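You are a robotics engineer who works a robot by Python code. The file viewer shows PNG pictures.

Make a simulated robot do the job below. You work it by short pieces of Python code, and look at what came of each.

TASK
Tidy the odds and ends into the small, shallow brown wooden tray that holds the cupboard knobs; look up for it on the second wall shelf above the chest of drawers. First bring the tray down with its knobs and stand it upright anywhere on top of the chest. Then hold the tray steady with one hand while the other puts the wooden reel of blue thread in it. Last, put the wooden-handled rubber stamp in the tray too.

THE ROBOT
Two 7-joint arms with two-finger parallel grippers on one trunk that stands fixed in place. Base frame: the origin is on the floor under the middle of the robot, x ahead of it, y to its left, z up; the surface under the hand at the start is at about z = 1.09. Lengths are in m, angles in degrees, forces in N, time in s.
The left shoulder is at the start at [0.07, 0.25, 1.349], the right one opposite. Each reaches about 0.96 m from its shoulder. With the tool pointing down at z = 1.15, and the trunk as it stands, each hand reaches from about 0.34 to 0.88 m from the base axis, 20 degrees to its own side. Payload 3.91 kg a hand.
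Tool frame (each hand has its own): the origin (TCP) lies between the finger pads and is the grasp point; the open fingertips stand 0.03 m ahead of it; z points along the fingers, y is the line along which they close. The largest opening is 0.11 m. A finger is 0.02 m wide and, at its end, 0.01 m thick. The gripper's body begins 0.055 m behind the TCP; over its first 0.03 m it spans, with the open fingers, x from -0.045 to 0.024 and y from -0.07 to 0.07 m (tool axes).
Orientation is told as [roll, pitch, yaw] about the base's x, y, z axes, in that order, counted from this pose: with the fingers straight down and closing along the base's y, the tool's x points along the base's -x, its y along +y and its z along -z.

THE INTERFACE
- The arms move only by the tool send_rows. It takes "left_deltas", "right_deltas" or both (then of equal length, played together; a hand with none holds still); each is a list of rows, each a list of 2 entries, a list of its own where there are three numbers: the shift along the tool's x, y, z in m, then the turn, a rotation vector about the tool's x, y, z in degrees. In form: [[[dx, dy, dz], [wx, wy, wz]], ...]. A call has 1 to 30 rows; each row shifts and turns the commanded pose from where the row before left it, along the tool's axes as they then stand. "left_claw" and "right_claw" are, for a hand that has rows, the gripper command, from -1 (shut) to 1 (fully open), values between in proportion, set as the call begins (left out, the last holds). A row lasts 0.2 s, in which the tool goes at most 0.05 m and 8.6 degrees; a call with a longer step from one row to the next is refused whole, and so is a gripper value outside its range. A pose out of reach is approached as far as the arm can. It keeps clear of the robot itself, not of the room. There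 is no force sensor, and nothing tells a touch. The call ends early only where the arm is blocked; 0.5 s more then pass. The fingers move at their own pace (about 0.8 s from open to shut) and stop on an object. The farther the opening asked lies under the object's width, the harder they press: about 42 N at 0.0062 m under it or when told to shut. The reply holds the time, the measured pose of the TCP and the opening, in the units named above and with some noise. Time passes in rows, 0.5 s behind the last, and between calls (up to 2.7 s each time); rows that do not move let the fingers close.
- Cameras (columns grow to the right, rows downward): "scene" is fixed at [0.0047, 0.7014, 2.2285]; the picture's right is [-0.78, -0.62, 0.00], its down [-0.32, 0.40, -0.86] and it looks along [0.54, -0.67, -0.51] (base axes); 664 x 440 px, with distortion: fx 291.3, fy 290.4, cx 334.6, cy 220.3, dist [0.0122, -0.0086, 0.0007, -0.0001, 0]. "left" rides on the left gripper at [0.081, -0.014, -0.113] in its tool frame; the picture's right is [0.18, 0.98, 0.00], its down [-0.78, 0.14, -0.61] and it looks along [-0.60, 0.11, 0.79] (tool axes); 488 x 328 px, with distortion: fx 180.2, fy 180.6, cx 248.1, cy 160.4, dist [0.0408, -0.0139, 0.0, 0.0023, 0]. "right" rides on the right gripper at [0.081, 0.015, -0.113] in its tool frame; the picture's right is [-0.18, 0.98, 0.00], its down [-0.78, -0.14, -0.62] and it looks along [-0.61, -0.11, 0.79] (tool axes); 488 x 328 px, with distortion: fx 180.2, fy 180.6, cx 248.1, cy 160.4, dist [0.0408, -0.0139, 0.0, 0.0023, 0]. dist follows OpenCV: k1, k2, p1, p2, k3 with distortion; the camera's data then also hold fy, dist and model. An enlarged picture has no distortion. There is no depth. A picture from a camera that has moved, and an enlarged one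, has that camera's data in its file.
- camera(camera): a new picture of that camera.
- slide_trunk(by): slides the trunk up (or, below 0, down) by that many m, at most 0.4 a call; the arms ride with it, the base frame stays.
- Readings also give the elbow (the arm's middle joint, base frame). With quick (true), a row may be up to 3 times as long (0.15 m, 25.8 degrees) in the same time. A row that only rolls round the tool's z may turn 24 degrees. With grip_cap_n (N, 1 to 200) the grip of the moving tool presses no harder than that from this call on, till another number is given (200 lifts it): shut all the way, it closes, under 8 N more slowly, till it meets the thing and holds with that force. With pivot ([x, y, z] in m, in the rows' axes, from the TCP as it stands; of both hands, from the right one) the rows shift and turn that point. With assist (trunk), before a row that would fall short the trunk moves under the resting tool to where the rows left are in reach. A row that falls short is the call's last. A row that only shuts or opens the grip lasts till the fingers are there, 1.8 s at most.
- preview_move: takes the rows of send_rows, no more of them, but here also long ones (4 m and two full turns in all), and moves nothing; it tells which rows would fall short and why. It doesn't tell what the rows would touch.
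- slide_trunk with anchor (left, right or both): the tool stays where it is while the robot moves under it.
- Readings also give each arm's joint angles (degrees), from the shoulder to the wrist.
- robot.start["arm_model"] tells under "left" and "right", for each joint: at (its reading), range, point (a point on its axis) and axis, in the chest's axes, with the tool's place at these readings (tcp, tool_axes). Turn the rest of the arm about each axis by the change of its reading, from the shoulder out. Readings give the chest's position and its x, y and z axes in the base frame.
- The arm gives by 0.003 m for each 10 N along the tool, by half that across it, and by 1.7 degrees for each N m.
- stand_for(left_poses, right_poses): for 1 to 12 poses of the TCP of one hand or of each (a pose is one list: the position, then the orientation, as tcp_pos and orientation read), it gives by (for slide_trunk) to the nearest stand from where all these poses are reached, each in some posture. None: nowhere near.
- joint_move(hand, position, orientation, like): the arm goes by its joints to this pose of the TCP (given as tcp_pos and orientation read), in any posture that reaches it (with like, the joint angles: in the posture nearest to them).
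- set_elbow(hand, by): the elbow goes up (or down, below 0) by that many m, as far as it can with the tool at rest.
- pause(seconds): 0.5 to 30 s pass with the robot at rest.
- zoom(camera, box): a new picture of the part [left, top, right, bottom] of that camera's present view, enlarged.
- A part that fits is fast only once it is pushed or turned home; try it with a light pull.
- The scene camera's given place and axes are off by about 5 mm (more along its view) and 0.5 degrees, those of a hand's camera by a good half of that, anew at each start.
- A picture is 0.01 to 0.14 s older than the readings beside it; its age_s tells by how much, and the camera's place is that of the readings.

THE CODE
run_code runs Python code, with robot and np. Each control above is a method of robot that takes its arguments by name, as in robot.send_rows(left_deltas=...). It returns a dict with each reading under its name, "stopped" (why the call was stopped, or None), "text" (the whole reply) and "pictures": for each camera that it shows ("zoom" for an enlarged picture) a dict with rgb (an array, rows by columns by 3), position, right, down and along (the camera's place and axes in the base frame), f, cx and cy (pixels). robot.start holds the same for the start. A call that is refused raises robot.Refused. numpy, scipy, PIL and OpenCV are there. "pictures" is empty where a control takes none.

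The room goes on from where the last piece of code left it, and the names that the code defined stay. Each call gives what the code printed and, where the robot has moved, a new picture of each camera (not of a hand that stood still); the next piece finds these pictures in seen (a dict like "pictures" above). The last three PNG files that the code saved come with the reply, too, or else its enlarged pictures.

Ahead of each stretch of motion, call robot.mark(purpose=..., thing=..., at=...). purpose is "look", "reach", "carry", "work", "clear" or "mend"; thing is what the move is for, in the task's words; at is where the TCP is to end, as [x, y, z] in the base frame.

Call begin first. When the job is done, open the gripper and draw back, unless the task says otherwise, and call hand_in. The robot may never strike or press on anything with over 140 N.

Request:
begin()

```text
The code runs in /workdir/runs/start0.
time: 0.0
left_tcp_pos: [0.4759, 0.2503, 1.7054]
left_orientation: [0.0, 0.0, -0.1]
left_width: 0.11
left_joint angles: [168.6, 18.0, -146.1, 63.0, -23.6, 115.1, -158.4]
left_elbow: [0.1608, 0.3635, 1.7223]
right_tcp_pos: [0.584, -0.1178, 1.5198]
right_orientation: [0.0, 0.0, 0.0]
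right_width: 0.1098
right_joint angles: [121.3, 23.6, -82.9, 74.5, -65.6, 115.2, -121.6]
right_elbow: [0.3907, -0.3901, 1.5464]
trunk travel left (down, up): [-0.784, 0.156]
chest position: [0.005, -0.0001, 1.3495]
chest axes: [[1.0, 0.0, -0.0035], [0.0, 1.0, -0.0002], [0.0035, 0.0002, 1.0]]
at 0 s; pictures: scene, right, left
```

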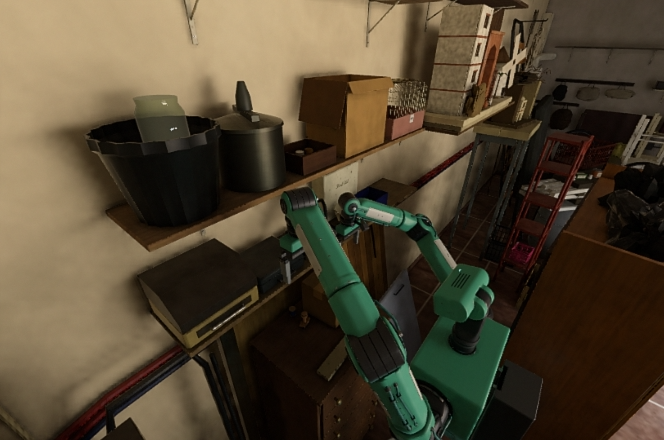

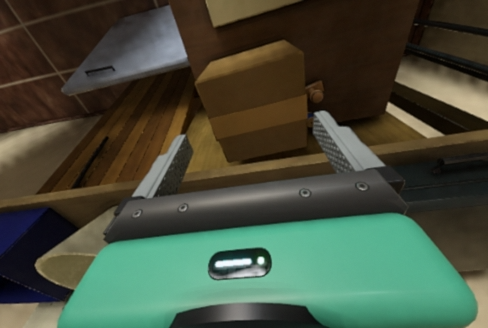

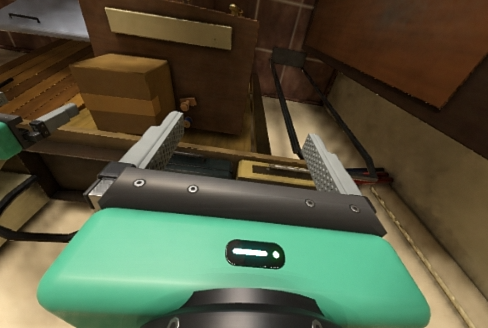

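```python
print(robot.start.keys())
for k,v in robot.start.items():
    if k!='pictures': print(k, v)
for k,p in robot.start['pictures'].items():
    print(k, {a:b for a,b in p.items() if a!='rgb'})
a=robot.zoom(camera='scene', box=[260,110,380,190])
b=robot.zoom(camera='scene', box=[240,260,420,400])
c=robot.zoom(camera='left', box=[60,0,280,150])
```

```text
dict_keys(['stopped', 'text', 'time', 'left_tcp_pos', 'left_orientation', 'left_width', 'left_joint angles', 'left_elbow', 'right_tcp_pos', 'right_orientation', 'right_width', 'right_joint angles', 'right_elbow', 'trunk travel left (down, up)', 'chest position', 'chest axes', 'pictures', 'arm_model'])
stopped None
text time: 0.0
left_tcp_pos: [0.4759, 0.2503, 1.7054]
left_orientation: [0.0, 0.0, -0.1]
left_width: 0.11
left_joint angles: [168.6, 18.0, -146.1, 63.0, -23.6, 115.1, -158.4]
left_elbow: [0.1608, 0.3635, 1.7223]
right_tcp_pos: [0.584, -0.1178, 1.5198]
right_orientation: [0.0, 0.0, 0.0]
right_width: 0.1098
right_joint angles: [121.3, 23.6, -82.9, 74.5, -65.6, 115.2, -121.6]
right_elbow: [0.3907, -0.3901, 1.5464]
trunk travel left (down, up): [-0.784, 0.156]
chest position: [0.005, -0.0001, 1.3495]
chest axes: [[1.0, 0.0, -0.0035], [0.0, 1.0, -0.0002], [0.0035, 0.0002, 1.0]]
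time 0.0
left_tcp_pos [0.4759, 0.2503, 1.7054]
left_orientation [0.0, 0.0, -0.1]
left_width 0.11
left_joint angles [168.6, 18.0, -146.1, 63.0, -23.6, 115.1, -158.4]
left_elbow [0.1608, 0.3635, 1.7223]
right_tcp_pos [0.584, -0.1178, 1.5198]
right_orientation [0.0, 0.0, 0.0]
right_width 0.1098
right_joint angles [121.3, 23.6, -82.9, 74.5, -65.6, 115.2, -121.6]
right_elbow [0.3907, -0.3901, 1.5464]
trunk travel left (down, up) [-0.784, 0.156]
chest position [0.005, -0.0001, 1.3495]
chest axes [[1.0, 0.0, -0.0035], [0.0, 1.0, -0.0002], [0.0035, 0.0002, 1.0]]
arm_model {'left': {'at': [168.6, 17.96, -146.12, 63.0, -23.59, 115.14, -158.45], 'range': [[-66.0, 170.0], [-23.0, 147.0], [-147.0, 147.0], [2.0, 144.0], [-164.0, 164.0], [-115.0, 115.0], [-172.0, 172.0]], 'point': [[0.0653, 0.1742, 0.0006], [0.0653, 0.2498, 0.0006], [0.0875, 0.2868, 0.1126], [0.1562, 0.3625, 0.374], [0.2511, 0.3334, 0.4415], [0.4623, 0.2497, 0.5497], [0.4626, 0.2497, 0.4947]], 'axis': [[0.0, -1.0, -0.0002], [-0.9809, 0.0, 0.1943], [-0.1848, -0.3082, -0.9332], [0.4972, 0.7898, -0.3593], [-0.8393, 0.3326, -0.4301], [0.3675, 0.93, 0.0021], [-0.0062, 0.0002, 1.0]], 'slides': [False, False, False, False, False, False, False], 'tcp': [0.4635, 0.2497, 0.3597], 'tool_axes': [[-1.0, 0.0001, -0.0062], [0.0001, 1.0, -0.0002], [0.0062, -0.0002, -1.0]]}, 'right': {'at': [121.32, 23.57, -82.9, 74.5, -65.58, 115.18, -121.64], 'range': [[-66.0, 170.0], [-23.0, 147.0], [-147.0, 147.0], [2.0, 144.0], [-164.0, 164.0], [-115.0, 115.0], [-172.0, 172.0]], 'point': [[0.0653, -0.1746, 0.0005], [0.0653, -0.2502, 0.0005], [0.1591, -0.2982, 0.058], [0.3833, -0.392, 0.1984], [0.4528, -0.3135, 0.2568], [0.5717, -0.1198, 0.3649], [0.5721, -0.1198, 0.3099]], 'axis': [[0.0, -1.0, -0.0002], [0.5227, 0.0001, -0.8525], [0.7814, -0.4, 0.479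], [-0.5608, -0.1134, 0.8201], [0.4725, 0.7696, 0.4295], [-0.8509, 0.5253, -0.0051], [0.0068, 0.0012, -1.0]], 'slides': [False, False, False, False, False, False, False], 'tcp': [0.573, -0.1196, 0.1749], 'tool_axes': [[-1.0, 0.0008, -0.0068], [0.0008, 1.0, 0.0012], [0.0068, 0.0012, -1.0]]}}
scene {'position': array([0.0047, 0.7014, 2.2285]), 'right': array([-0.7809, -0.6247,  0.    ]), 'down': array([-0.3189,  0.3986, -0.8599]), 'along': array([ 0.5372, -0.6714, -0.5105]), 'f': 291.3, 'cx': 334.6, 'cy': 220.3, 'fy': 290.4, 'dist': array([ 0.0122, -0.0086,  0.0007, -0.0001,  0.    ]), 'model': 'radial', 'age_s': 0.022}
right {'position': array([ 0.5029, -0.1039,  1.6308]), 'right': array([ 1.772e-01,  9.842e-01, -8.000e-04]), 'down': array([ 0.7765, -0.1392,  0.6145]), 'along': array([ 0.6047, -0.1094, -0.7889]), 'f': 180.2, 'cx': 248.1, 'cy': 160.4, 'fy': 180.6, 'dist': array([ 0.0408, -0.0139,  0.    ,  0.0023,  0.    ]), 'model': 'radial', 'age_s': 0.036}
left {'position': array([0.3953, 0.2365, 1.8179]), 'right': array([-0.1792,  0.9838,  0.0013]), 'down': array([0.7757, 0.1406, 0.6152]), 'along': array([ 0.6052,  0.1112, -0.7883]), 'f': 180.2, 'cx': 248.1, 'cy': 160.4, 'fy': 180.6, 'dist': array([ 0.0408, -0.0139,  0.    ,  0.0023,  0.    ]), 'model': 'radial', 'age_s': 0.049}
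at 0 s; pictures: 002_zoom.png, 003_zoom.png, 004_zoom.png
```

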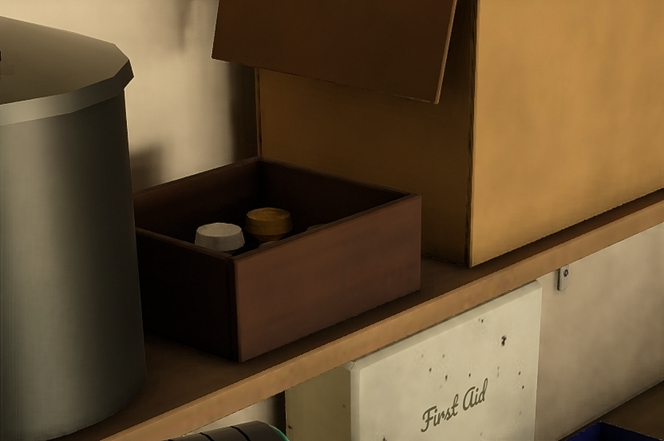

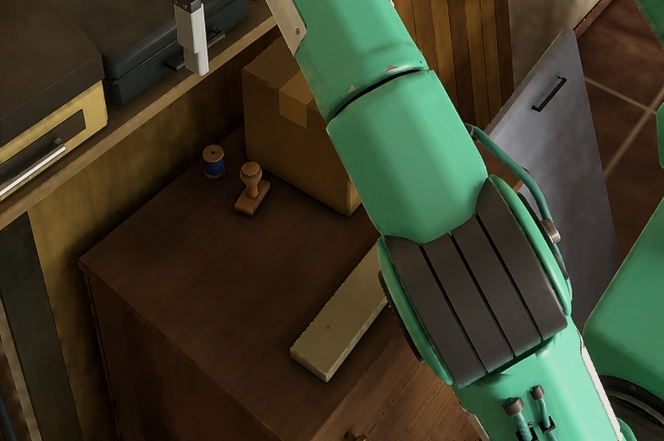

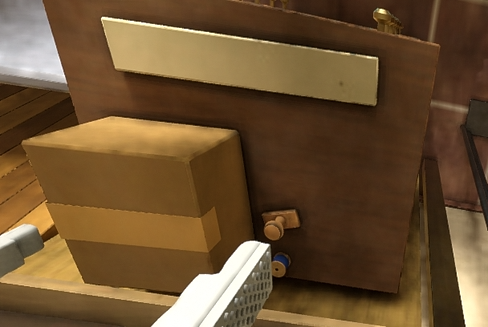

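```python
import cv2
from PIL import Image, ImageDraw
from scipy.spatial.transform import Rotation as Rot
np.set_printoptions(precision=4, suppress=True)
def ray(p,u,v):
    fy=p.get('fy',p['f'])
    if p.get('dist') is not None and np.any(p.get('dist')):
        K=np.array([[p['f'],0,p['cx']],[0,fy,p['cy']],[0,0,1]])
        x,y=cv2.undistortPoints(np.array([[[u,v]]],float),K,np.array(p['dist'],float))[0,0]
    else:
        x,y=(u-p['cx'])/p['f'],(v-p['cy'])/fy
    d=x*np.array(p['right'])+y*np.array(p['down'])+np.array(p['along'])
    return np.array(p['position']),d/np.linalg.norm(d)
def onz(p,u,v,z,ax=2):
    o,d=ray(p,u,v); return o+d*(z-o[ax])/d[ax]
def tri(*obs):
    A=np.zeros((3,3));b=np.zeros(3);rs=[]
    for p,u,v in obs:
        o,d=ray(p,u,v);M=np.eye(3)-np.outer(d,d);A+=M;b+=M@o;rs.append((o,M))
    X=np.linalg.solve(A,b)
    return X,[round(float(np.linalg.norm(M@(X-o))),4) for o,M in rs]
def proj(p,X):
    r=np.array(X)-p['position'];x,y,z=r@p['right'],r@p['down'],r@p['along']
    fy=p.get('fy',p['f'])
    if p.get('dist') is not None:
        K=np.array([[p['f'],0,p['cx']],[0,fy,p['cy']],[0,0,1]])
        return cv2.projectPoints(np.array([[x,y,z]]),np.zeros(3),np.zeros(3),K,np.array(p['dist'],float))[0][0,0]
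    return np.array([p['cx']+p['f']*x/z,p['cy']+fy*y/z])
def Z(cam,box):
    return robot.zoom(camera=cam,box=box)['pictures']['zoom']
def save(p,name,gamma=1.0,scale=1):
    im=(255*(p['rgb']/255.)**gamma).astype(np.uint8)
    im=Image.fromarray(im)
    if scale!=1: im=im.resize((int(im.width*scale),int(im.height*scale)),Image.LANCZOS)
    im.save(name)
za=a['pictures']['zoom'];zb=b['pictures']['zoom'];zc=c['pictures']['zoom']
print({k:v for k,v in za.items() if k!='rgb'})
S0=robot.start['pictures']
zd=Z('right',[150,0,400,170])
ze=Z('scene',[180,60,460,260])
zf=Z('scene',[130,200,420,440])
save(zd,'zd.png',0.7);save(ze,'ze.png',0.7);save(zf,'zf.png',0.6)
```

```text
{'position': array([0.0047, 0.7014, 2.2285]), 'right': array([-0.7809, -0.6247,  0.    ]), 'down': array([-0.3189,  0.3986, -0.8599]), 'along': array([ 0.5372, -0.6714, -0.5105]), 'f': 1601.0, 'cx': 411.9, 'cy': 607.6, 'age_s': 0.022}
at 0 s; pictures: zd.png, ze.png, zf.png
```

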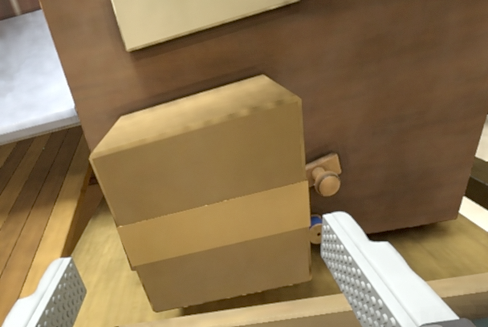

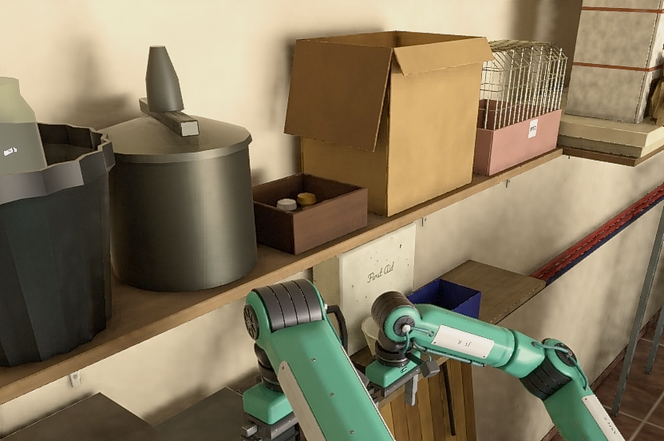

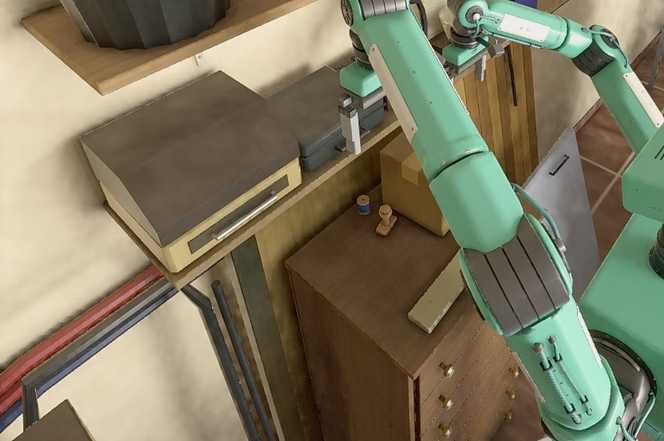

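```python
print('stamp top',tri((zb,251,169),(zc,273,231),(zd,329,185)))
print('reel top',tri((zb,213,152),(zc,279,269)))
print('chest corner back-left',tri((zb,79,261),(zc,398,292),(zd,457,218)))
print('board corner',tri((zb,326,376),(zc,378,57)), tri((zb,290,349),(zc,376,104)))
for n,(u,v) in dict(fl=(439,45),bl=(398,292)).items(): print(n,onz(zc,u,v,1.09))
print('front left corner', tri((zf,414,376),(zc,439,45)))
print('carton bottom corner', tri((zb,349,215),(zc,238,130),(zd,263,74)), onz(zc,238,130,1.09),onz(zb,349,215,1.09))
print('carton top', tri((zc,189,161),(zd,301,100)),tri((zc,22,141),(zd,90,158)), tri((zc,113,117),(zd,121,116)))
g1=Z('scene',[285,295,325,335]);g2=Z('left',[165,85,215,135]);g3=Z('scene',[275,125,345,185])
save(g1,'g1.png',0.6);save(g2,'g2.png',0.7);save(g3,'g3.png',0.55)
```

```text
stamp top (array([0.6996, 0.0472, 1.1542]), [0.009, 0.0036, 0.0056])
reel top (array([0.772 , 0.0576, 1.1538]), [0.0057, 0.0057])
chest corner back-left (array([0.8212, 0.2786, 1.0817]), [0.0101, 0.0048, 0.0054])
board corner (array([0.4337, 0.1947, 1.1107]), [0.0068, 0.0068]) (array([0.4907, 0.1985, 1.1136]), [0.0063, 0.0063])
fl [0.4    0.2735 1.09  ]
bl [0.811  0.2778 1.09  ]
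front left corner (array([0.4049, 0.2776, 1.0887]), [0.0064, 0.0064])
carton bottom corner (array([ 0.5665, -0.0212,  1.0916]), [0.0095, 0.003, 0.0076]) [ 0.564  -0.0202  1.09  ] [ 0.5771 -0.0204  1.09  ]
carton top (array([ 0.5675, -0.0198,  1.2715]), [0.0012, 0.0012]) (array([ 0.5821, -0.2214,  1.2659]), [0.0012, 0.0012]) (array([ 0.579 , -0.2187,  1.0812]), [0.0037, 0.0037])
at 0 s; pictures: g1.png, g2.png, g3.png
```

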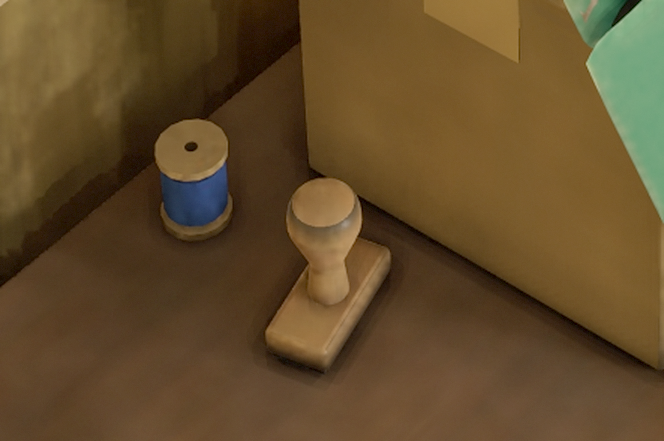

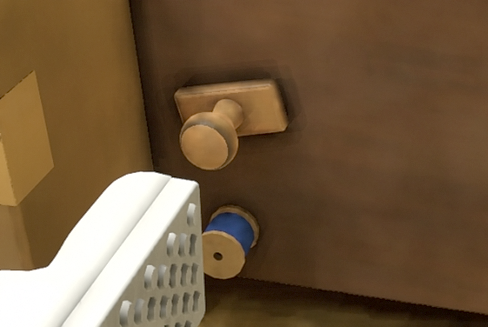

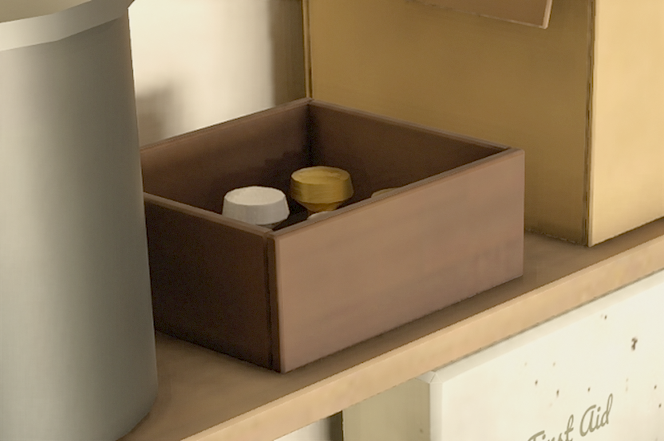

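```python
h1=Z('left',[120,120,400,260]);h2=Z('scene',[130,220,330,370]);h3=Z('right',[0,130,488,328])
save(h1,'h1.png',0.6,1.5);save(h2,'h2.png',0.6,1.5);save(h3,'h3.png',0.6,1.5)
```

```text
at 0 s; pictures: h1.png, h2.png, h3.png
```

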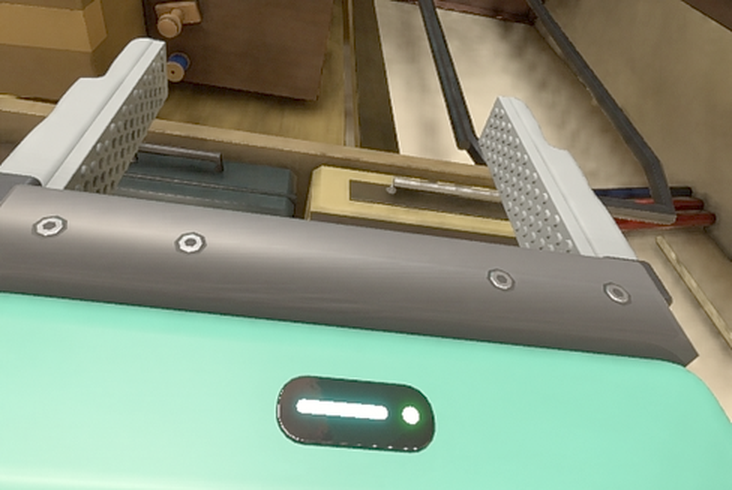

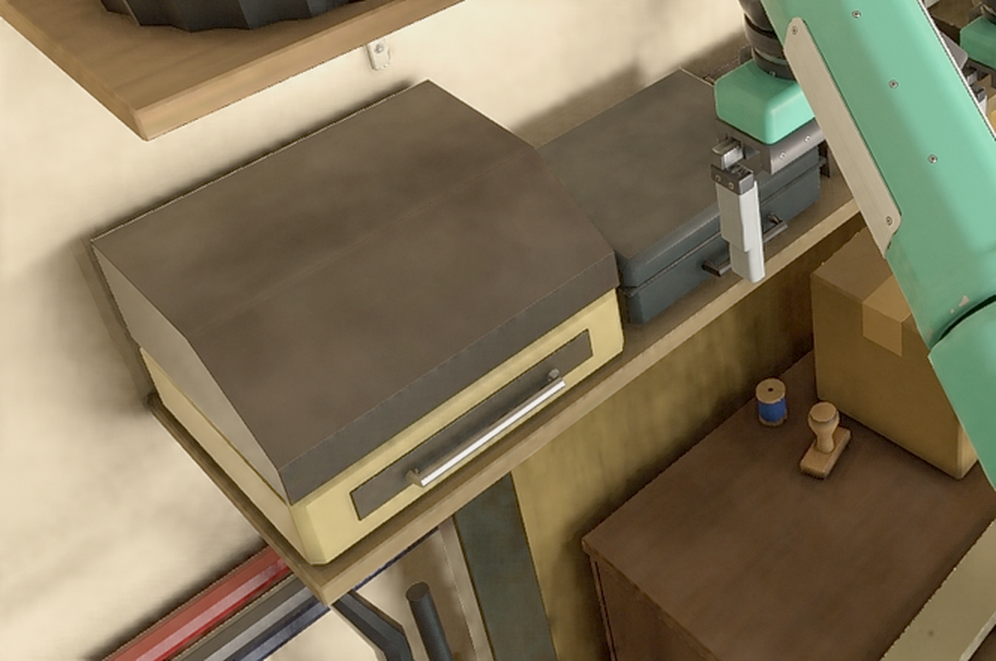

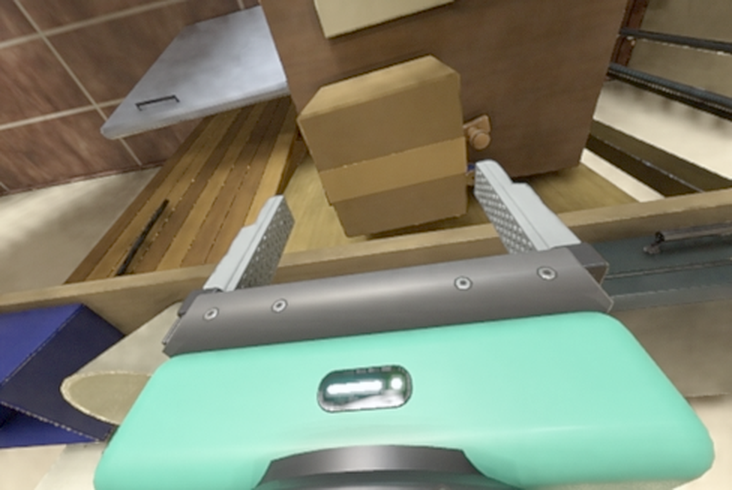

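```python
s=1.5
print('handle',tri((h1,394/s,182/s),(h2,560/s,383/s)))
print('case handle',tri((h1,220/s,157/s),(h2,706/s,266/s)))
def plane(p,a,b):
    o,d1=ray(p,*a);_,d2=ray(p,*b);n=np.cross(d1,d2);n/=np.linalg.norm(n);return n,n@o
# lower shelf front top edge
P1=plane(h2,(325/s,592/s),(850/s,204/s))
P1b=plane(h2,(330/s,607/s),(857/s,215/s))
P2=plane(h1,(170/s,131/s),(470/s,173/s))
P2b=plane(h1,(170/s,121/s),(470/s,163/s))
for A,B in((P1,P2),(P1b,P2b)):
  for y in (0.0,0.3,0.6):
    print(np.linalg.solve(np.array([A[0],B[0],[0,1,0]]),[A[1],B[1],y]))
sc=S0['scene']
for x in (0.60,0.63,0.66,0.69,0.72):
    print(x,'upper corner',onz(h2,136/s,112/s,x,0),'edge',onz(g3,320,384,x,0),onz(g3,663,243,x,0), 'lower corner', onz(h2,325/s,592/s,x,0))
```

```text
handle (array([0.6796, 0.3437, 1.465 ]), [0.005, 0.005])
case handle (array([0.694 , 0.1774, 1.4541]), [0.0101, 0.0101])
[0.632  0.     1.4937]
[0.615  0.3    1.5142]
[0.598  0.6    1.5347]
[0.6515 0.     1.4522]
[0.6242 0.3    1.4873]
[0.5968 0.6    1.5225]
0.6 upper corner [0.6    0.5613 1.8837] edge [0.6    0.0881 1.8799] [ 0.6    -0.1657  1.8752] lower corner [0.6    0.5628 1.5323]
0.63 upper corner [0.63   0.5542 1.8664] edge [0.63   0.0572 1.8623] [ 0.63   -0.2094  1.8574] lower corner [0.63   0.5558 1.4972]
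0.66 upper corner [0.66   0.5471 1.849 ] edge [0.66   0.0263 1.8448] [ 0.66   -0.2531  1.8396] lower corner [0.66   0.5488 1.4621]
0.69 upper corner [0.69   0.5401 1.8316] edge [ 0.69   -0.0046  1.8272] [ 0.69   -0.2968  1.8218] lower corner [0.69   0.5418 1.4271]
0.72 upper corner [0.72   0.533  1.8143] edge [ 0.72   -0.0355  1.8096] [ 0.72   -0.3405  1.804 ] lower corner [0.72   0.5348 1.392 ]
at 0 s; pictures: none, as the robot has not moved
```

```python
for zs in (1.81,1.827,1.845):
    print('zs',zs)
    FLb=onz(g3,282,372,zs);FRb=onz(g3,523,276,zs)
    FLt=onz(g3,276,235,FLb[0],0);FRt=onz(g3,524,151,FRb[0],0)
    zt=(FLt[2]+FRt[2])/2
    print(' FLb',FLb,'FRb',FRb,'FLt',FLt,'FRt',FRt,'BRt',onz(g3,309,98,zt),'L',onz(g3,144,197,zt),'B',onz(g3,141,148,zt))
    print(' carton', onz(g3,589,246,zs), onz(g3,526,233,zs), onz(ze,471,183,zs))
    print(' pot',[onz(ze,u,v,zs) for u,v in((256,264),(240,280),(215,288),(180,292),(140,289),(116,279))])
k1=Z('scene',[205,70,345,200]); save(k1,'k1.png',0.6,1.5)
k2=Z('scene',[280,60,400,170]); save(k2,'k2.png',0.6,1.5)
k3=Z('scene',[100,0,480,200]); save(k3,'k3.png',0.7,1.5)
```

```text
zs 1.81
 FLb [ 0.7459 -0.0344  1.81  ] FRb [ 0.7393 -0.2273  1.81  ] FLt [ 0.7459 -0.0358  1.8828] FRt [ 0.7393 -0.2279  1.8827] BRt [ 0.9096 -0.2334  1.8828] L [ 0.8435 -0.0372  1.8828] B [ 0.9111 -0.0978  1.8828]
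 carton [ 0.7413 -0.2935  1.81  ] [ 0.7857 -0.2889  1.81  ] [ 0.732  -0.6047  1.81  ]
 pot [array([0.7671, 0.0363, 1.81  ]), array([0.7391, 0.0968, 1.81  ]), array([0.7467, 0.1412, 1.81  ]), array([0.7771, 0.1839, 1.81  ]), array([0.8339, 0.2156, 1.81  ]), array([0.8958, 0.2172, 1.81  ])]
zs 1.827
 FLb [ 0.7158 -0.0045  1.827 ] FRb [ 0.7094 -0.1896  1.827 ] FLt [ 0.7158 -0.0059  1.8968] FRt [ 0.7094 -0.1902  1.8968] BRt [ 0.8728 -0.1955  1.8968] L [ 0.8094 -0.0072  1.8968] B [ 0.8743 -0.0653  1.8968]
 carton [ 0.7113 -0.2531  1.827 ] [ 0.754  -0.2486  1.827 ] [ 0.7025 -0.5517  1.827 ]
 pot [array([0.7361, 0.0633, 1.827 ]), array([0.7093, 0.1214, 1.827 ]), array([0.7166, 0.1639, 1.827 ]), array([0.7457, 0.2049, 1.827 ]), array([0.8002, 0.2353, 1.827 ]), array([0.8596, 0.2369, 1.827 ])]
zs 1.845
 FLb [0.6839 0.0271 1.845 ] FRb [ 0.6778 -0.1497  1.845 ] FLt [0.6839 0.0258 1.9117] FRt [ 0.6778 -0.1502  1.9116] BRt [ 0.8339 -0.1553  1.9117] L [0.7733 0.0246 1.9117] B [ 0.8353 -0.0309  1.9117]
 carton [ 0.6797 -0.2103  1.845 ] [ 0.7204 -0.206   1.845 ] [ 0.6712 -0.4955  1.845 ]
 pot [array([0.7034, 0.0919, 1.845 ]), array([0.6777, 0.1474, 1.845 ]), array([0.6846, 0.188 , 1.845 ]), array([0.7125, 0.2272, 1.845 ]), array([0.7646, 0.2562, 1.845 ]), array([0.8213, 0.2577, 1.845 ])]
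at 0 s; pictures: k1.png, k2.png, k3.png
```

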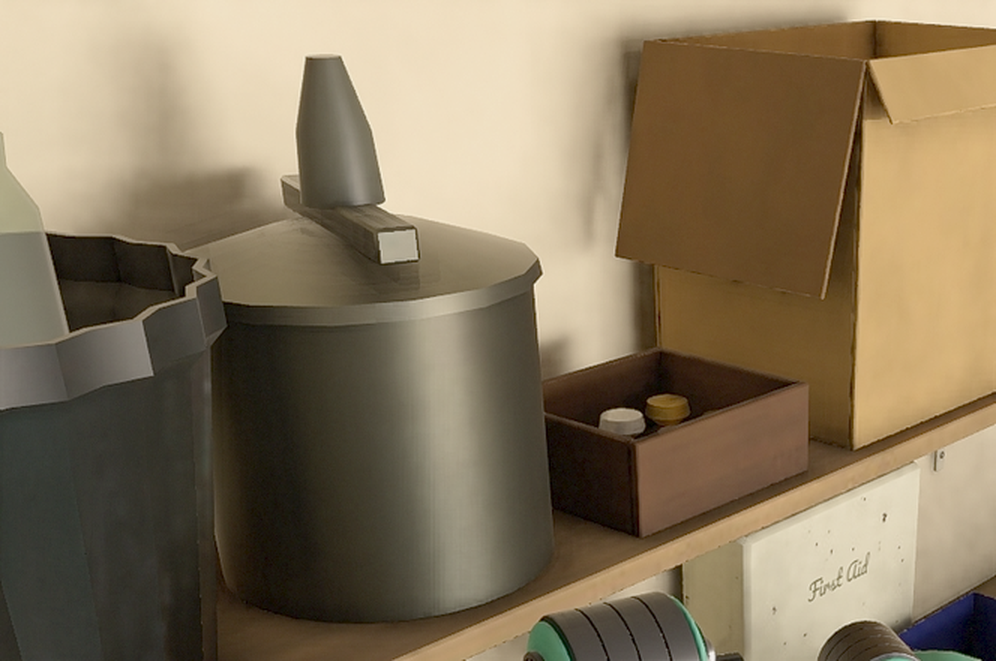

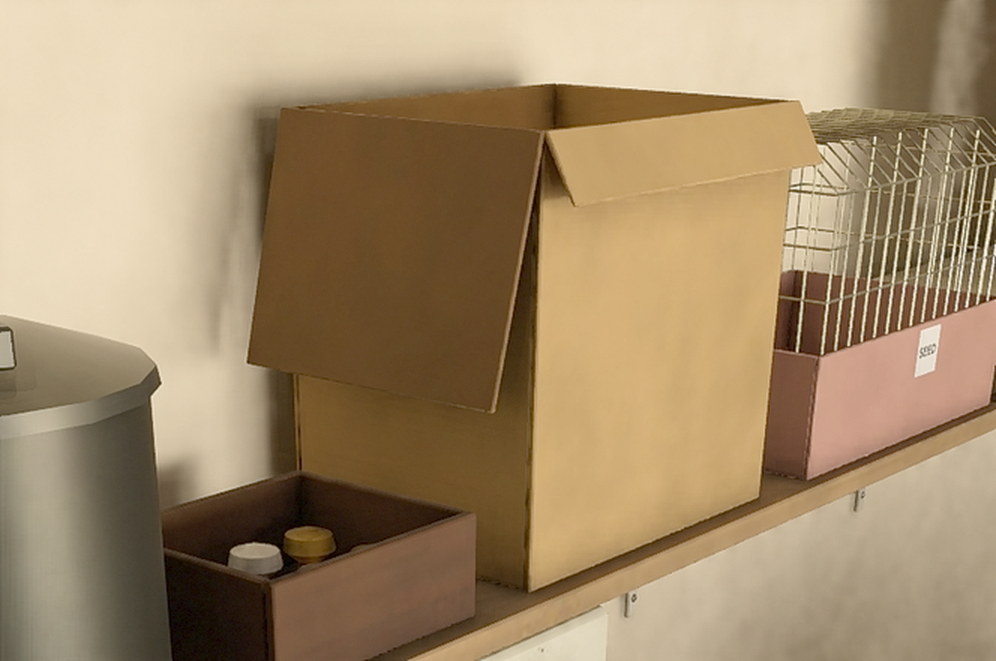

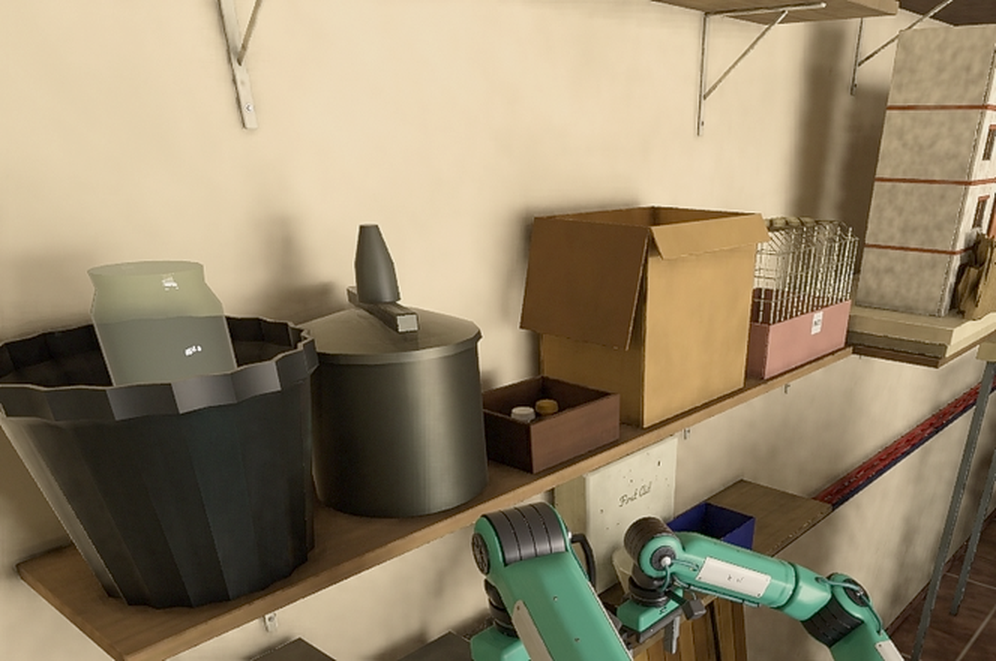

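```python
R0=np.diag([-1.,1,-1])
def Rof(o): return Rot.from_euler('xyz',o,degrees=True).as_matrix()@R0
def ori(R): return Rot.from_matrix(R@R0.T).as_euler('xyz',degrees=True)
st=robot.start
pl=S0['left'];RL=Rof(st['left_orientation']);TL=np.array(st['left_tcp_pos'])
def toolcam(p,T,R):
    q=dict(p);q['position']=R.T@(p['position']-T)
    for k in('right','down','along'): q[k]=R.T@p[k]
    return q
q=toolcam(pl,TL,RL)
for n,uv in dict(railLf=(121,167),railLb=(103,207),railRf=(368,199),railRb=(388,240),gL=(38,295),gLf=(85,212),gRf=(398,246),gR=(437,318)).items():
    print(n,[onz(q,*uv,x,0) for x in (0.015,0.024)])
m1=Z('scene',[265,215,325,295]);save(m1,'m1.png',0.6,1.5)
m2=Z('scene',[320,185,390,255]);save(m2,'m2.png',0.6,1.5)
save(pl,'m3.png',0.7,2)
```

```text
railLf [array([ 0.015 , -0.063 , -0.0462]), array([ 0.024 , -0.0563, -0.0553])]
railLb [array([ 0.015 , -0.0577, -0.0685]), array([ 0.024 , -0.0517, -0.0746])]
railRf [array([ 0.015 ,  0.0651, -0.046 ]), array([ 0.024 ,  0.0543, -0.0552])]
railRb [array([ 0.015 ,  0.061 , -0.0697]), array([ 0.024 ,  0.0507, -0.0756])]
gL [array([ 0.015 , -0.0573, -0.0962]), array([ 0.024 , -0.0513, -0.0985])]
gLf [array([ 0.015 , -0.0621, -0.0713]), array([ 0.024 , -0.0555, -0.077 ])]
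gRf [array([ 0.015 ,  0.0641, -0.072 ]), array([ 0.024 ,  0.0534, -0.0776])]
gR [array([ 0.015 ,  0.0607, -0.0962]), array([ 0.024 ,  0.0505, -0.0984])]
at 0 s; pictures: m1.png, m2.png, m3.png
```

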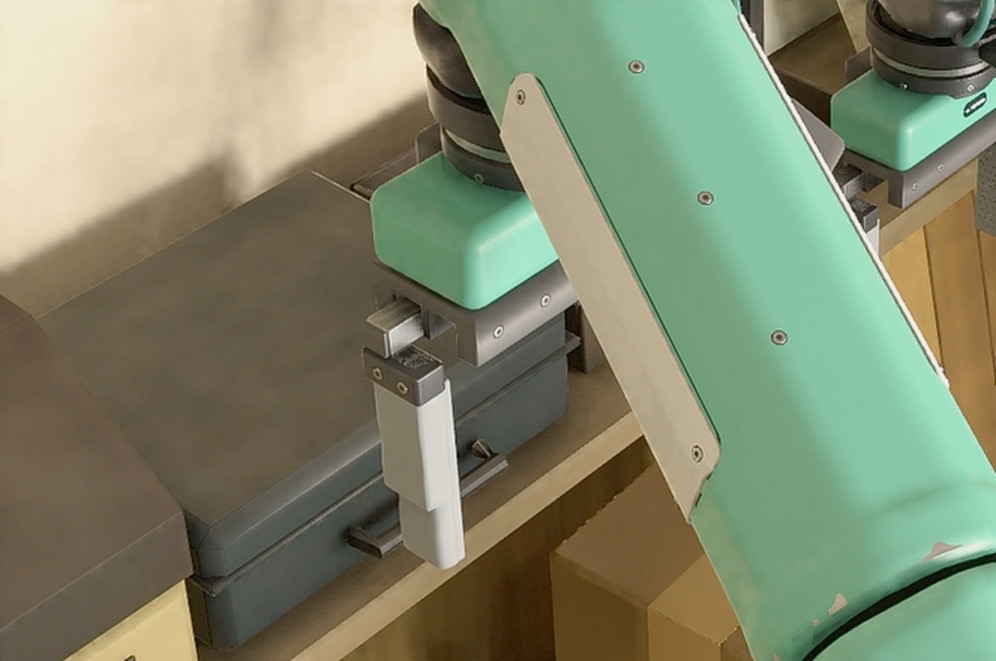

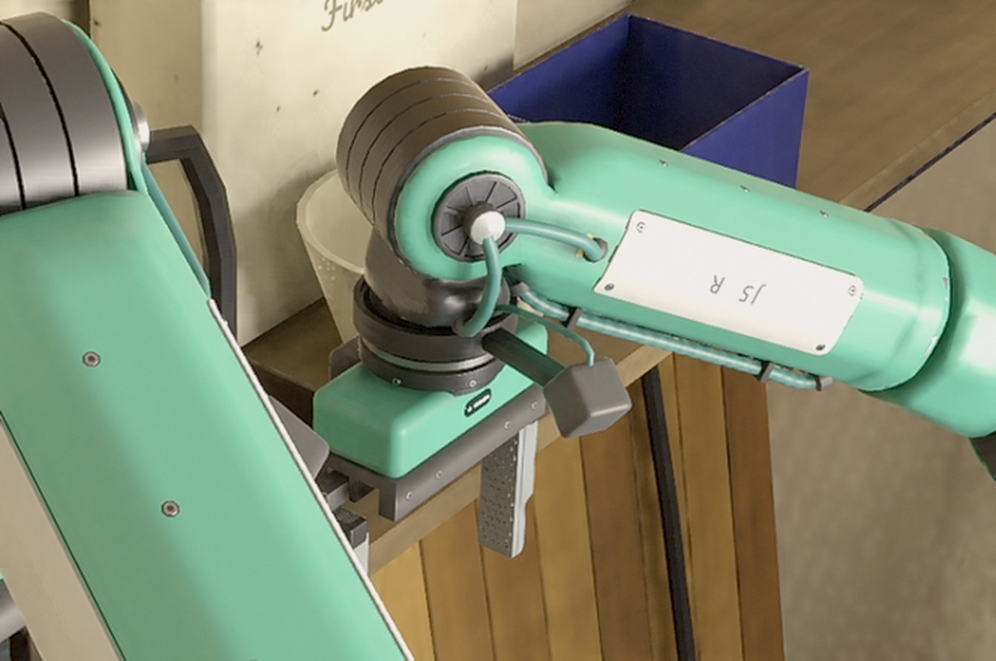

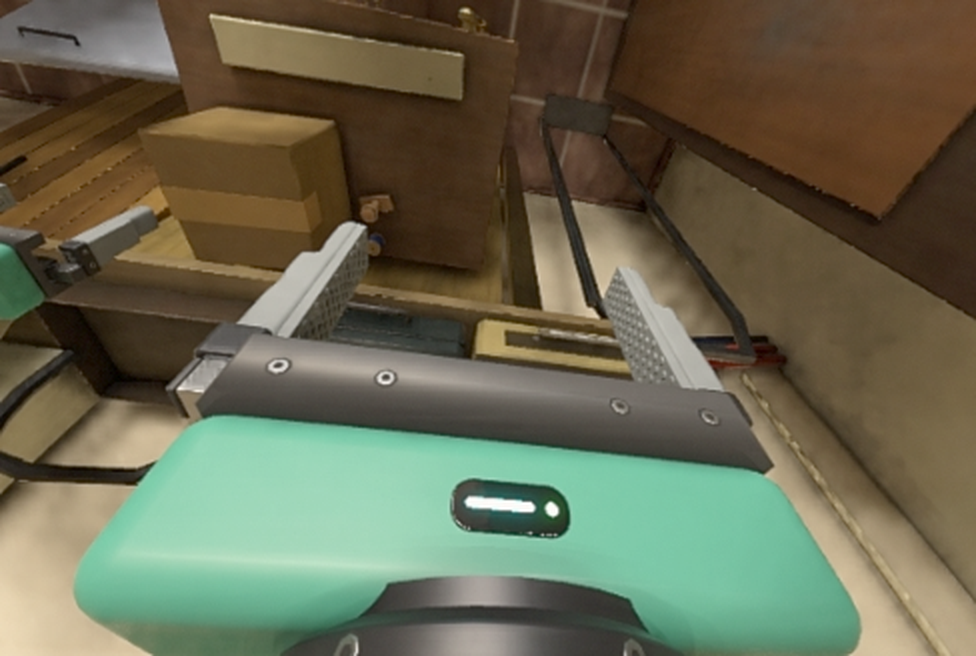

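```python
from scipy.interpolate import PchipInterpolator, CubicSpline
state=dict(robot.start)
def upd(r):
    global state
    state.update({k:v for k,v in r.items() if k!='pictures'}); return r
def pose(h): return np.array(state[h+'_tcp_pos'],float),Rof(state[h+'_orientation'])
def Rt(tilt,yaw=0,roll=0):
    # tilt: fingers swung from straight down toward +x; yaw about base z; roll about the tool z
    return Rot.from_euler('z',yaw,degrees=True).as_matrix()@Rot.from_euler('y',-tilt,degrees=True).as_matrix()@R0@Rot.from_euler('z',roll,degrees=True).as_matrix()
def path(h,wps,n=None,v=0.04,w=7.0,start=None):
    p0,Ra=start if start is not None else pose(h)
    P=[p0]+[np.array(a,float) for a,_ in wps];Rs=[Ra]
    for _,R in wps: Rs.append(Rs[-1] if R is None else R)
    rv=np.array([Rot.from_matrix(R@Ra.T).as_rotvec() for R in Rs]);P=np.array(P)
    seg=np.maximum(np.linalg.norm(np.diff(P,axis=0),axis=1)/v,np.degrees(np.linalg.norm(np.diff(rv,axis=0),axis=1))/w)+1e-6
    t=np.r_[0,np.cumsum(seg)];f=PchipInterpolator(t,np.c_[P,rv])
    tt=np.linspace(0,t[-1],400);Y=f(tt)
    ds=np.maximum(np.linalg.norm(np.diff(Y[:,:3],axis=0),axis=1)/v,np.degrees(np.linalg.norm(np.diff(Y[:,3:],axis=0),axis=1))/w)+1e-9
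    S=np.r_[0,np.cumsum(ds)]
    if n is None: n=int(np.ceil(S[-1]))+2
    k=np.arange(n)+0.5;prof=np.minimum(1,np.minimum(k,n-k)/2.0)
    u=np.r_[0,np.cumsum(prof)];u=u/u[-1]*S[-1]
    Y=f(np.interp(u,S,tt))
    poses=[(y[:3],Rot.from_rotvec(y[3:]).as_matrix()@Ra) for y in Y]
    rows=[]
    for (pa,A),(pb,B) in zip(poses[:-1],poses[1:]):
        rows.append([[round(float(x),5) for x in A.T@(pb-pa)],[round(float(x),3) for x in Rot.from_matrix(A.T@B).as_rotvec(degrees=True)]])
    return rows,poses
ZERO=[[0,0,0],[0,0,0]]
def show(r):
    print(r['text'])
print(ori(Rt(55)))
print(robot.stand_for(right_poses=[[0.755,-0.186,1.89,*ori(Rt(55))],[0.755,-0.186,1.92,*ori(Rt(55))]])['text'])
print(robot.stand_for(right_poses=[[0.755,-0.186,1.91,*ori(Rt(45))]])['text'])
print(robot.stand_for(right_poses=[[0.715,-0.1,1.89,*ori(Rt(10))]])['text'])
rr,_=path('right',[((0.55,-0.186,1.78),Rt(52))])
rl,_=path('left',[((0.45,0.38,1.42),Rt(20,-25))],n=len(rr))
print(len(rr),max(np.linalg.norm(r[0]) for r in rl))
r=robot.preview_move(right_deltas=rr,left_deltas=rl);print(r)
```

```text
[  0. -55.   0.]
by: None
by: None
by: None
10 0.03932085706085258
{'stopped': None, 'text': 'every row is in reach', 'every row is in reach': '', 'pictures': {}}
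at 0 s; pictures: scene
```

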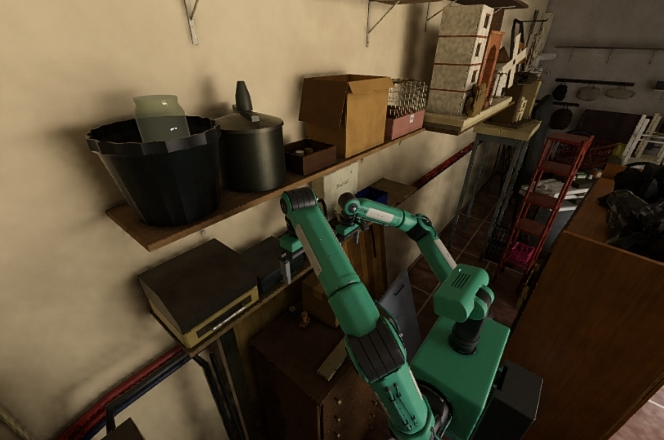

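```python
AM=robot.start['arm_model']
def fk(h,q,chest=None):
    m=AM[h];R=np.eye(3);t=np.zeros(3);pts=[]
    for i in range(7):
        p=np.array(m['point'][i]);ax=np.array(m['axis'][i]);ax=ax/np.linalg.norm(ax)
        pts.append(R@p+t)
        Ri=Rot.from_rotvec(ax*np.radians(q[i]-m['at'][i])).as_matrix()
        t=t+R@(p-Ri@p);R=R@Ri
    c=np.array(state['chest position'] if chest is None else chest);C=np.array(state['chest axes']).T
    return c+C@(R@np.array(m['tcp'])+t),C@R@np.array(m['tool_axes']).T,[c+C@p for p in pts]
for h in('left','right'): print(fk(h,state[h+'_joint angles']))
for x,z in((0.6,1.85),(0.7,1.89),(0.73,1.89),(0.755,1.89)):
    print(x,z,[(t,robot.stand_for(right_poses=[[x,-0.186,z,*ori(Rt(t))]])['text']) for t in(40,50,60,70,80,90)])
```

```text
(array([0.4699, 0.2498, 1.7076]), array([[-1.    , -0.0007,  0.0035],
       [-0.0007,  1.    , -0.0013],
       [-0.0035, -0.0013, -1.    ]]), [array([0.0703, 0.1741, 1.3498]), array([0.0703, 0.2497, 1.3498]), array([0.0929, 0.2868, 1.4617]), array([0.1625, 0.3627, 1.7228]), array([0.2576, 0.3337, 1.79  ]), array([0.4692, 0.25  , 1.8976]), array([0.4693, 0.25  , 1.8426])])
(array([ 0.5787, -0.12  ,  1.5223]), array([[-1.    ,  0.0021,  0.003 ],
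       [ 0.0021,  1.    ,  0.0008],
       [-0.003 ,  0.0008, -1.    ]]), [array([ 0.0703, -0.1747,  1.3498]), array([ 0.0703, -0.2503,  1.3498]), array([ 0.1643, -0.2983,  1.407 ]), array([ 0.389 , -0.3923,  1.5465]), array([ 0.4588, -0.3138,  1.6046]), array([ 0.5782, -0.1202,  1.7123]), array([ 0.5784, -0.1202,  1.6573])])
solution.py:74: UserWarning: Gimbal lock detected. Setting third angle to zero since it is not possible to uniquely determine all angles.
0.6 1.85 [(40, 'by: 0.1'), (50, 'by: 0.1'), (60, 'by: 0.1'), (70, 'by: 0.1'), (80, 'by: 0.1'), (90, 'by: 0.0')]
0.7 1.89 [(40, 'by: None'), (50, 'by: None'), (60, 'by: 0.1'), (70, 'by: 0.1'), (80, 'by: 0.1'), (90, 'by: 0.1')]
0.73 1.89 [(40, 'by: None'), (50, 'by: None'), (60, 'by: 0.1'), (70, 'by: 0.1'), (80, 'by: 0.1'), (90, 'by: 0.1')]
0.755 1.89 [(40, 'by: None'), (50, 'by: None'), (60, 'by: None'), (70, 'by: 0.1'), (80, 'by: 0.1'), (90, 'by: 0.1')]
at 0 s; pictures: scene
```

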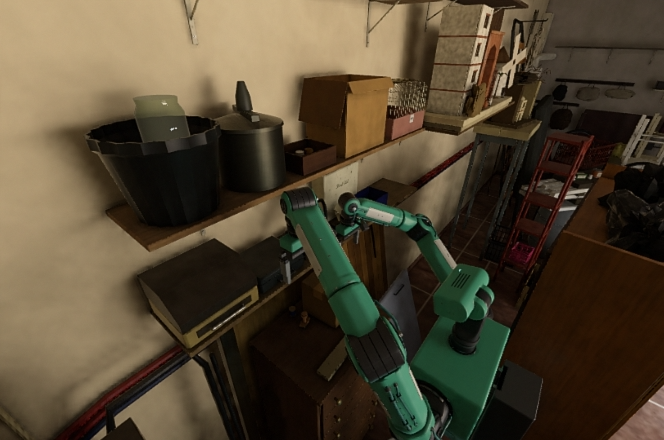

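```python
print('brown thing on left', tri((S0['left'],440,108),(S0['scene'],131,418)))
rr,_=path('right',[((0.56,-0.186,1.805),Rt(57))])
rl,_=path('left',[((0.47,0.39,1.36),Rt(18,-30))],n=len(rr))
print(len(rr),max(np.linalg.norm(r[0]) for r in rl))
pv=robot.preview_move(right_deltas=rr,left_deltas=rl)['text'];print(pv)
if pv.startswith('every row'):
    robot.mark(purpose='reach',thing='wooden tray with the cupboard knobs',at=[0.56,-0.186,1.955])
    r=upd(robot.send_rows(right_deltas=rr,left_deltas=rl,right_claw=-0.25));show(r)
    if not r['stopped']:
        P1=r['pictures']
        r=upd(robot.slide_trunk(by=0.15));show(r)
```

```text
brown thing on left (array([0.5252, 0.6975, 1.4709]), [0.067, 0.067])
11 0.04140725298785226
every row is in reach
time: 3.5
left_tcp_pos: [0.4662, 0.3908, 1.3626]
left_orientation: [-0.3, -18.0, -29.5]
left_width: 0.11
left_joint angles: [143.8, 78.0, -117.0, 118.7, -71.6, 89.7, -168.5]
left_elbow: [0.136, 0.6361, 1.4226]
right_tcp_pos: [0.5555, -0.187, 1.8068]
right_orientation: [0.1, -57.0, -0.2]
right_width: 0.0411
right_joint angles: [151.9, 28.5, -93.2, 71.0, -85.7, 90.6, -137.5]
right_elbow: [0.2407, -0.4226, 1.667]
left joints allow a turn about the tool's z of: [0.0, -340.0]
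right joints allow a turn about the tool's z of: [310.0, -30.0]
trunk travel left (down, up): [-0.784, 0.156]
chest position: [0.0034, 0.0004, 1.348]
chest axes: [[1.0, 0.0, -0.0025], [0.0, 1.0, -0.0008], [0.0025, 0.0008, 1.0]]
time: 5.8
left_tcp_pos: [0.4674, 0.3913, 1.5114]
left_orientation: [-0.2, -18.0, -29.8]
left_width: 0.11
left_joint angles: [143.5, 77.9, -116.8, 118.7, -71.7, 89.7, -168.9]
left_elbow: [0.1362, 0.6338, 1.577]
right_tcp_pos: [0.5577, -0.1883, 1.9542]
right_orientation: [0.1, -56.8, -0.1]
right_width: 0.0411
right_joint angles: [151.5, 28.7, -92.5, 71.2, -86.2, 90.9, -137.4]
right_elbow: [0.2408, -0.4256, 1.8176]
trunk travel left (down, up): [-0.934, 0.006]
chest position: [0.0056, 0.0016, 1.498]
chest axes: [[1.0, 0.0, -0.0027], [0.0, 1.0, -0.0008], [0.0027, 0.0008, 1.0]]
at 6 s; pictures: scene, right, left
```

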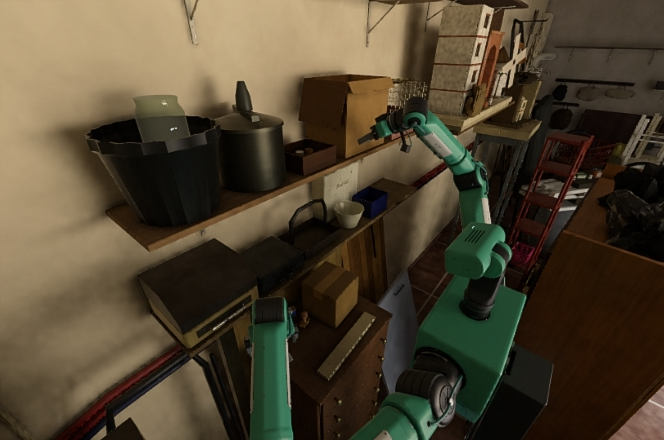

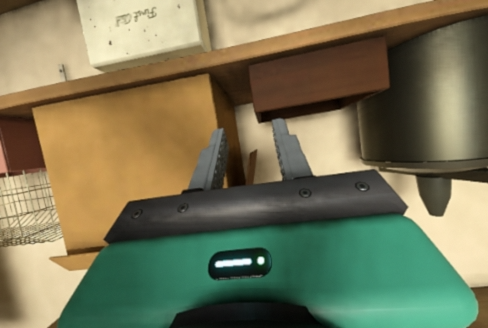

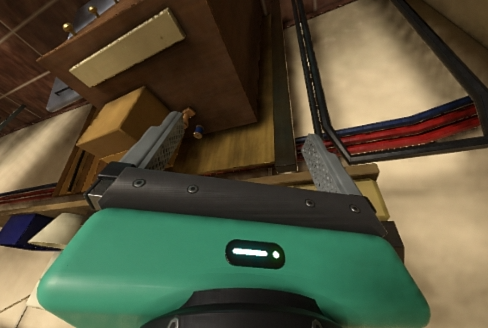

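```python
A_r=seen['right'];A_l=seen['left'];A_s=seen['scene']
n1=Z('right',[200,20,400,155]);save(n1,'n1.png',0.55,2)
n2=Z('right',[225,50,315,130]);save(n2,'n2.png',0.5,2)
n3=Z('scene',[335,100,425,160]);save(n3,'n3.png',0.6,1.5)
print({k:v for k,v in n1.items() if k!='rgb'})
```

```text
{'position': array([ 0.4191, -0.1723,  1.9491]), 'right': array([0.0988, 0.9836, 0.1507]), 'down': array([-0.0913, -0.1417,  0.9857]), 'along': array([ 0.9909, -0.1111,  0.0757]), 'f': 446.5, 'cx': 120.1, 'cy': 340.3, 'age_s': 0.046}
at 6 s; pictures: n1.png, n2.png, n3.png
```

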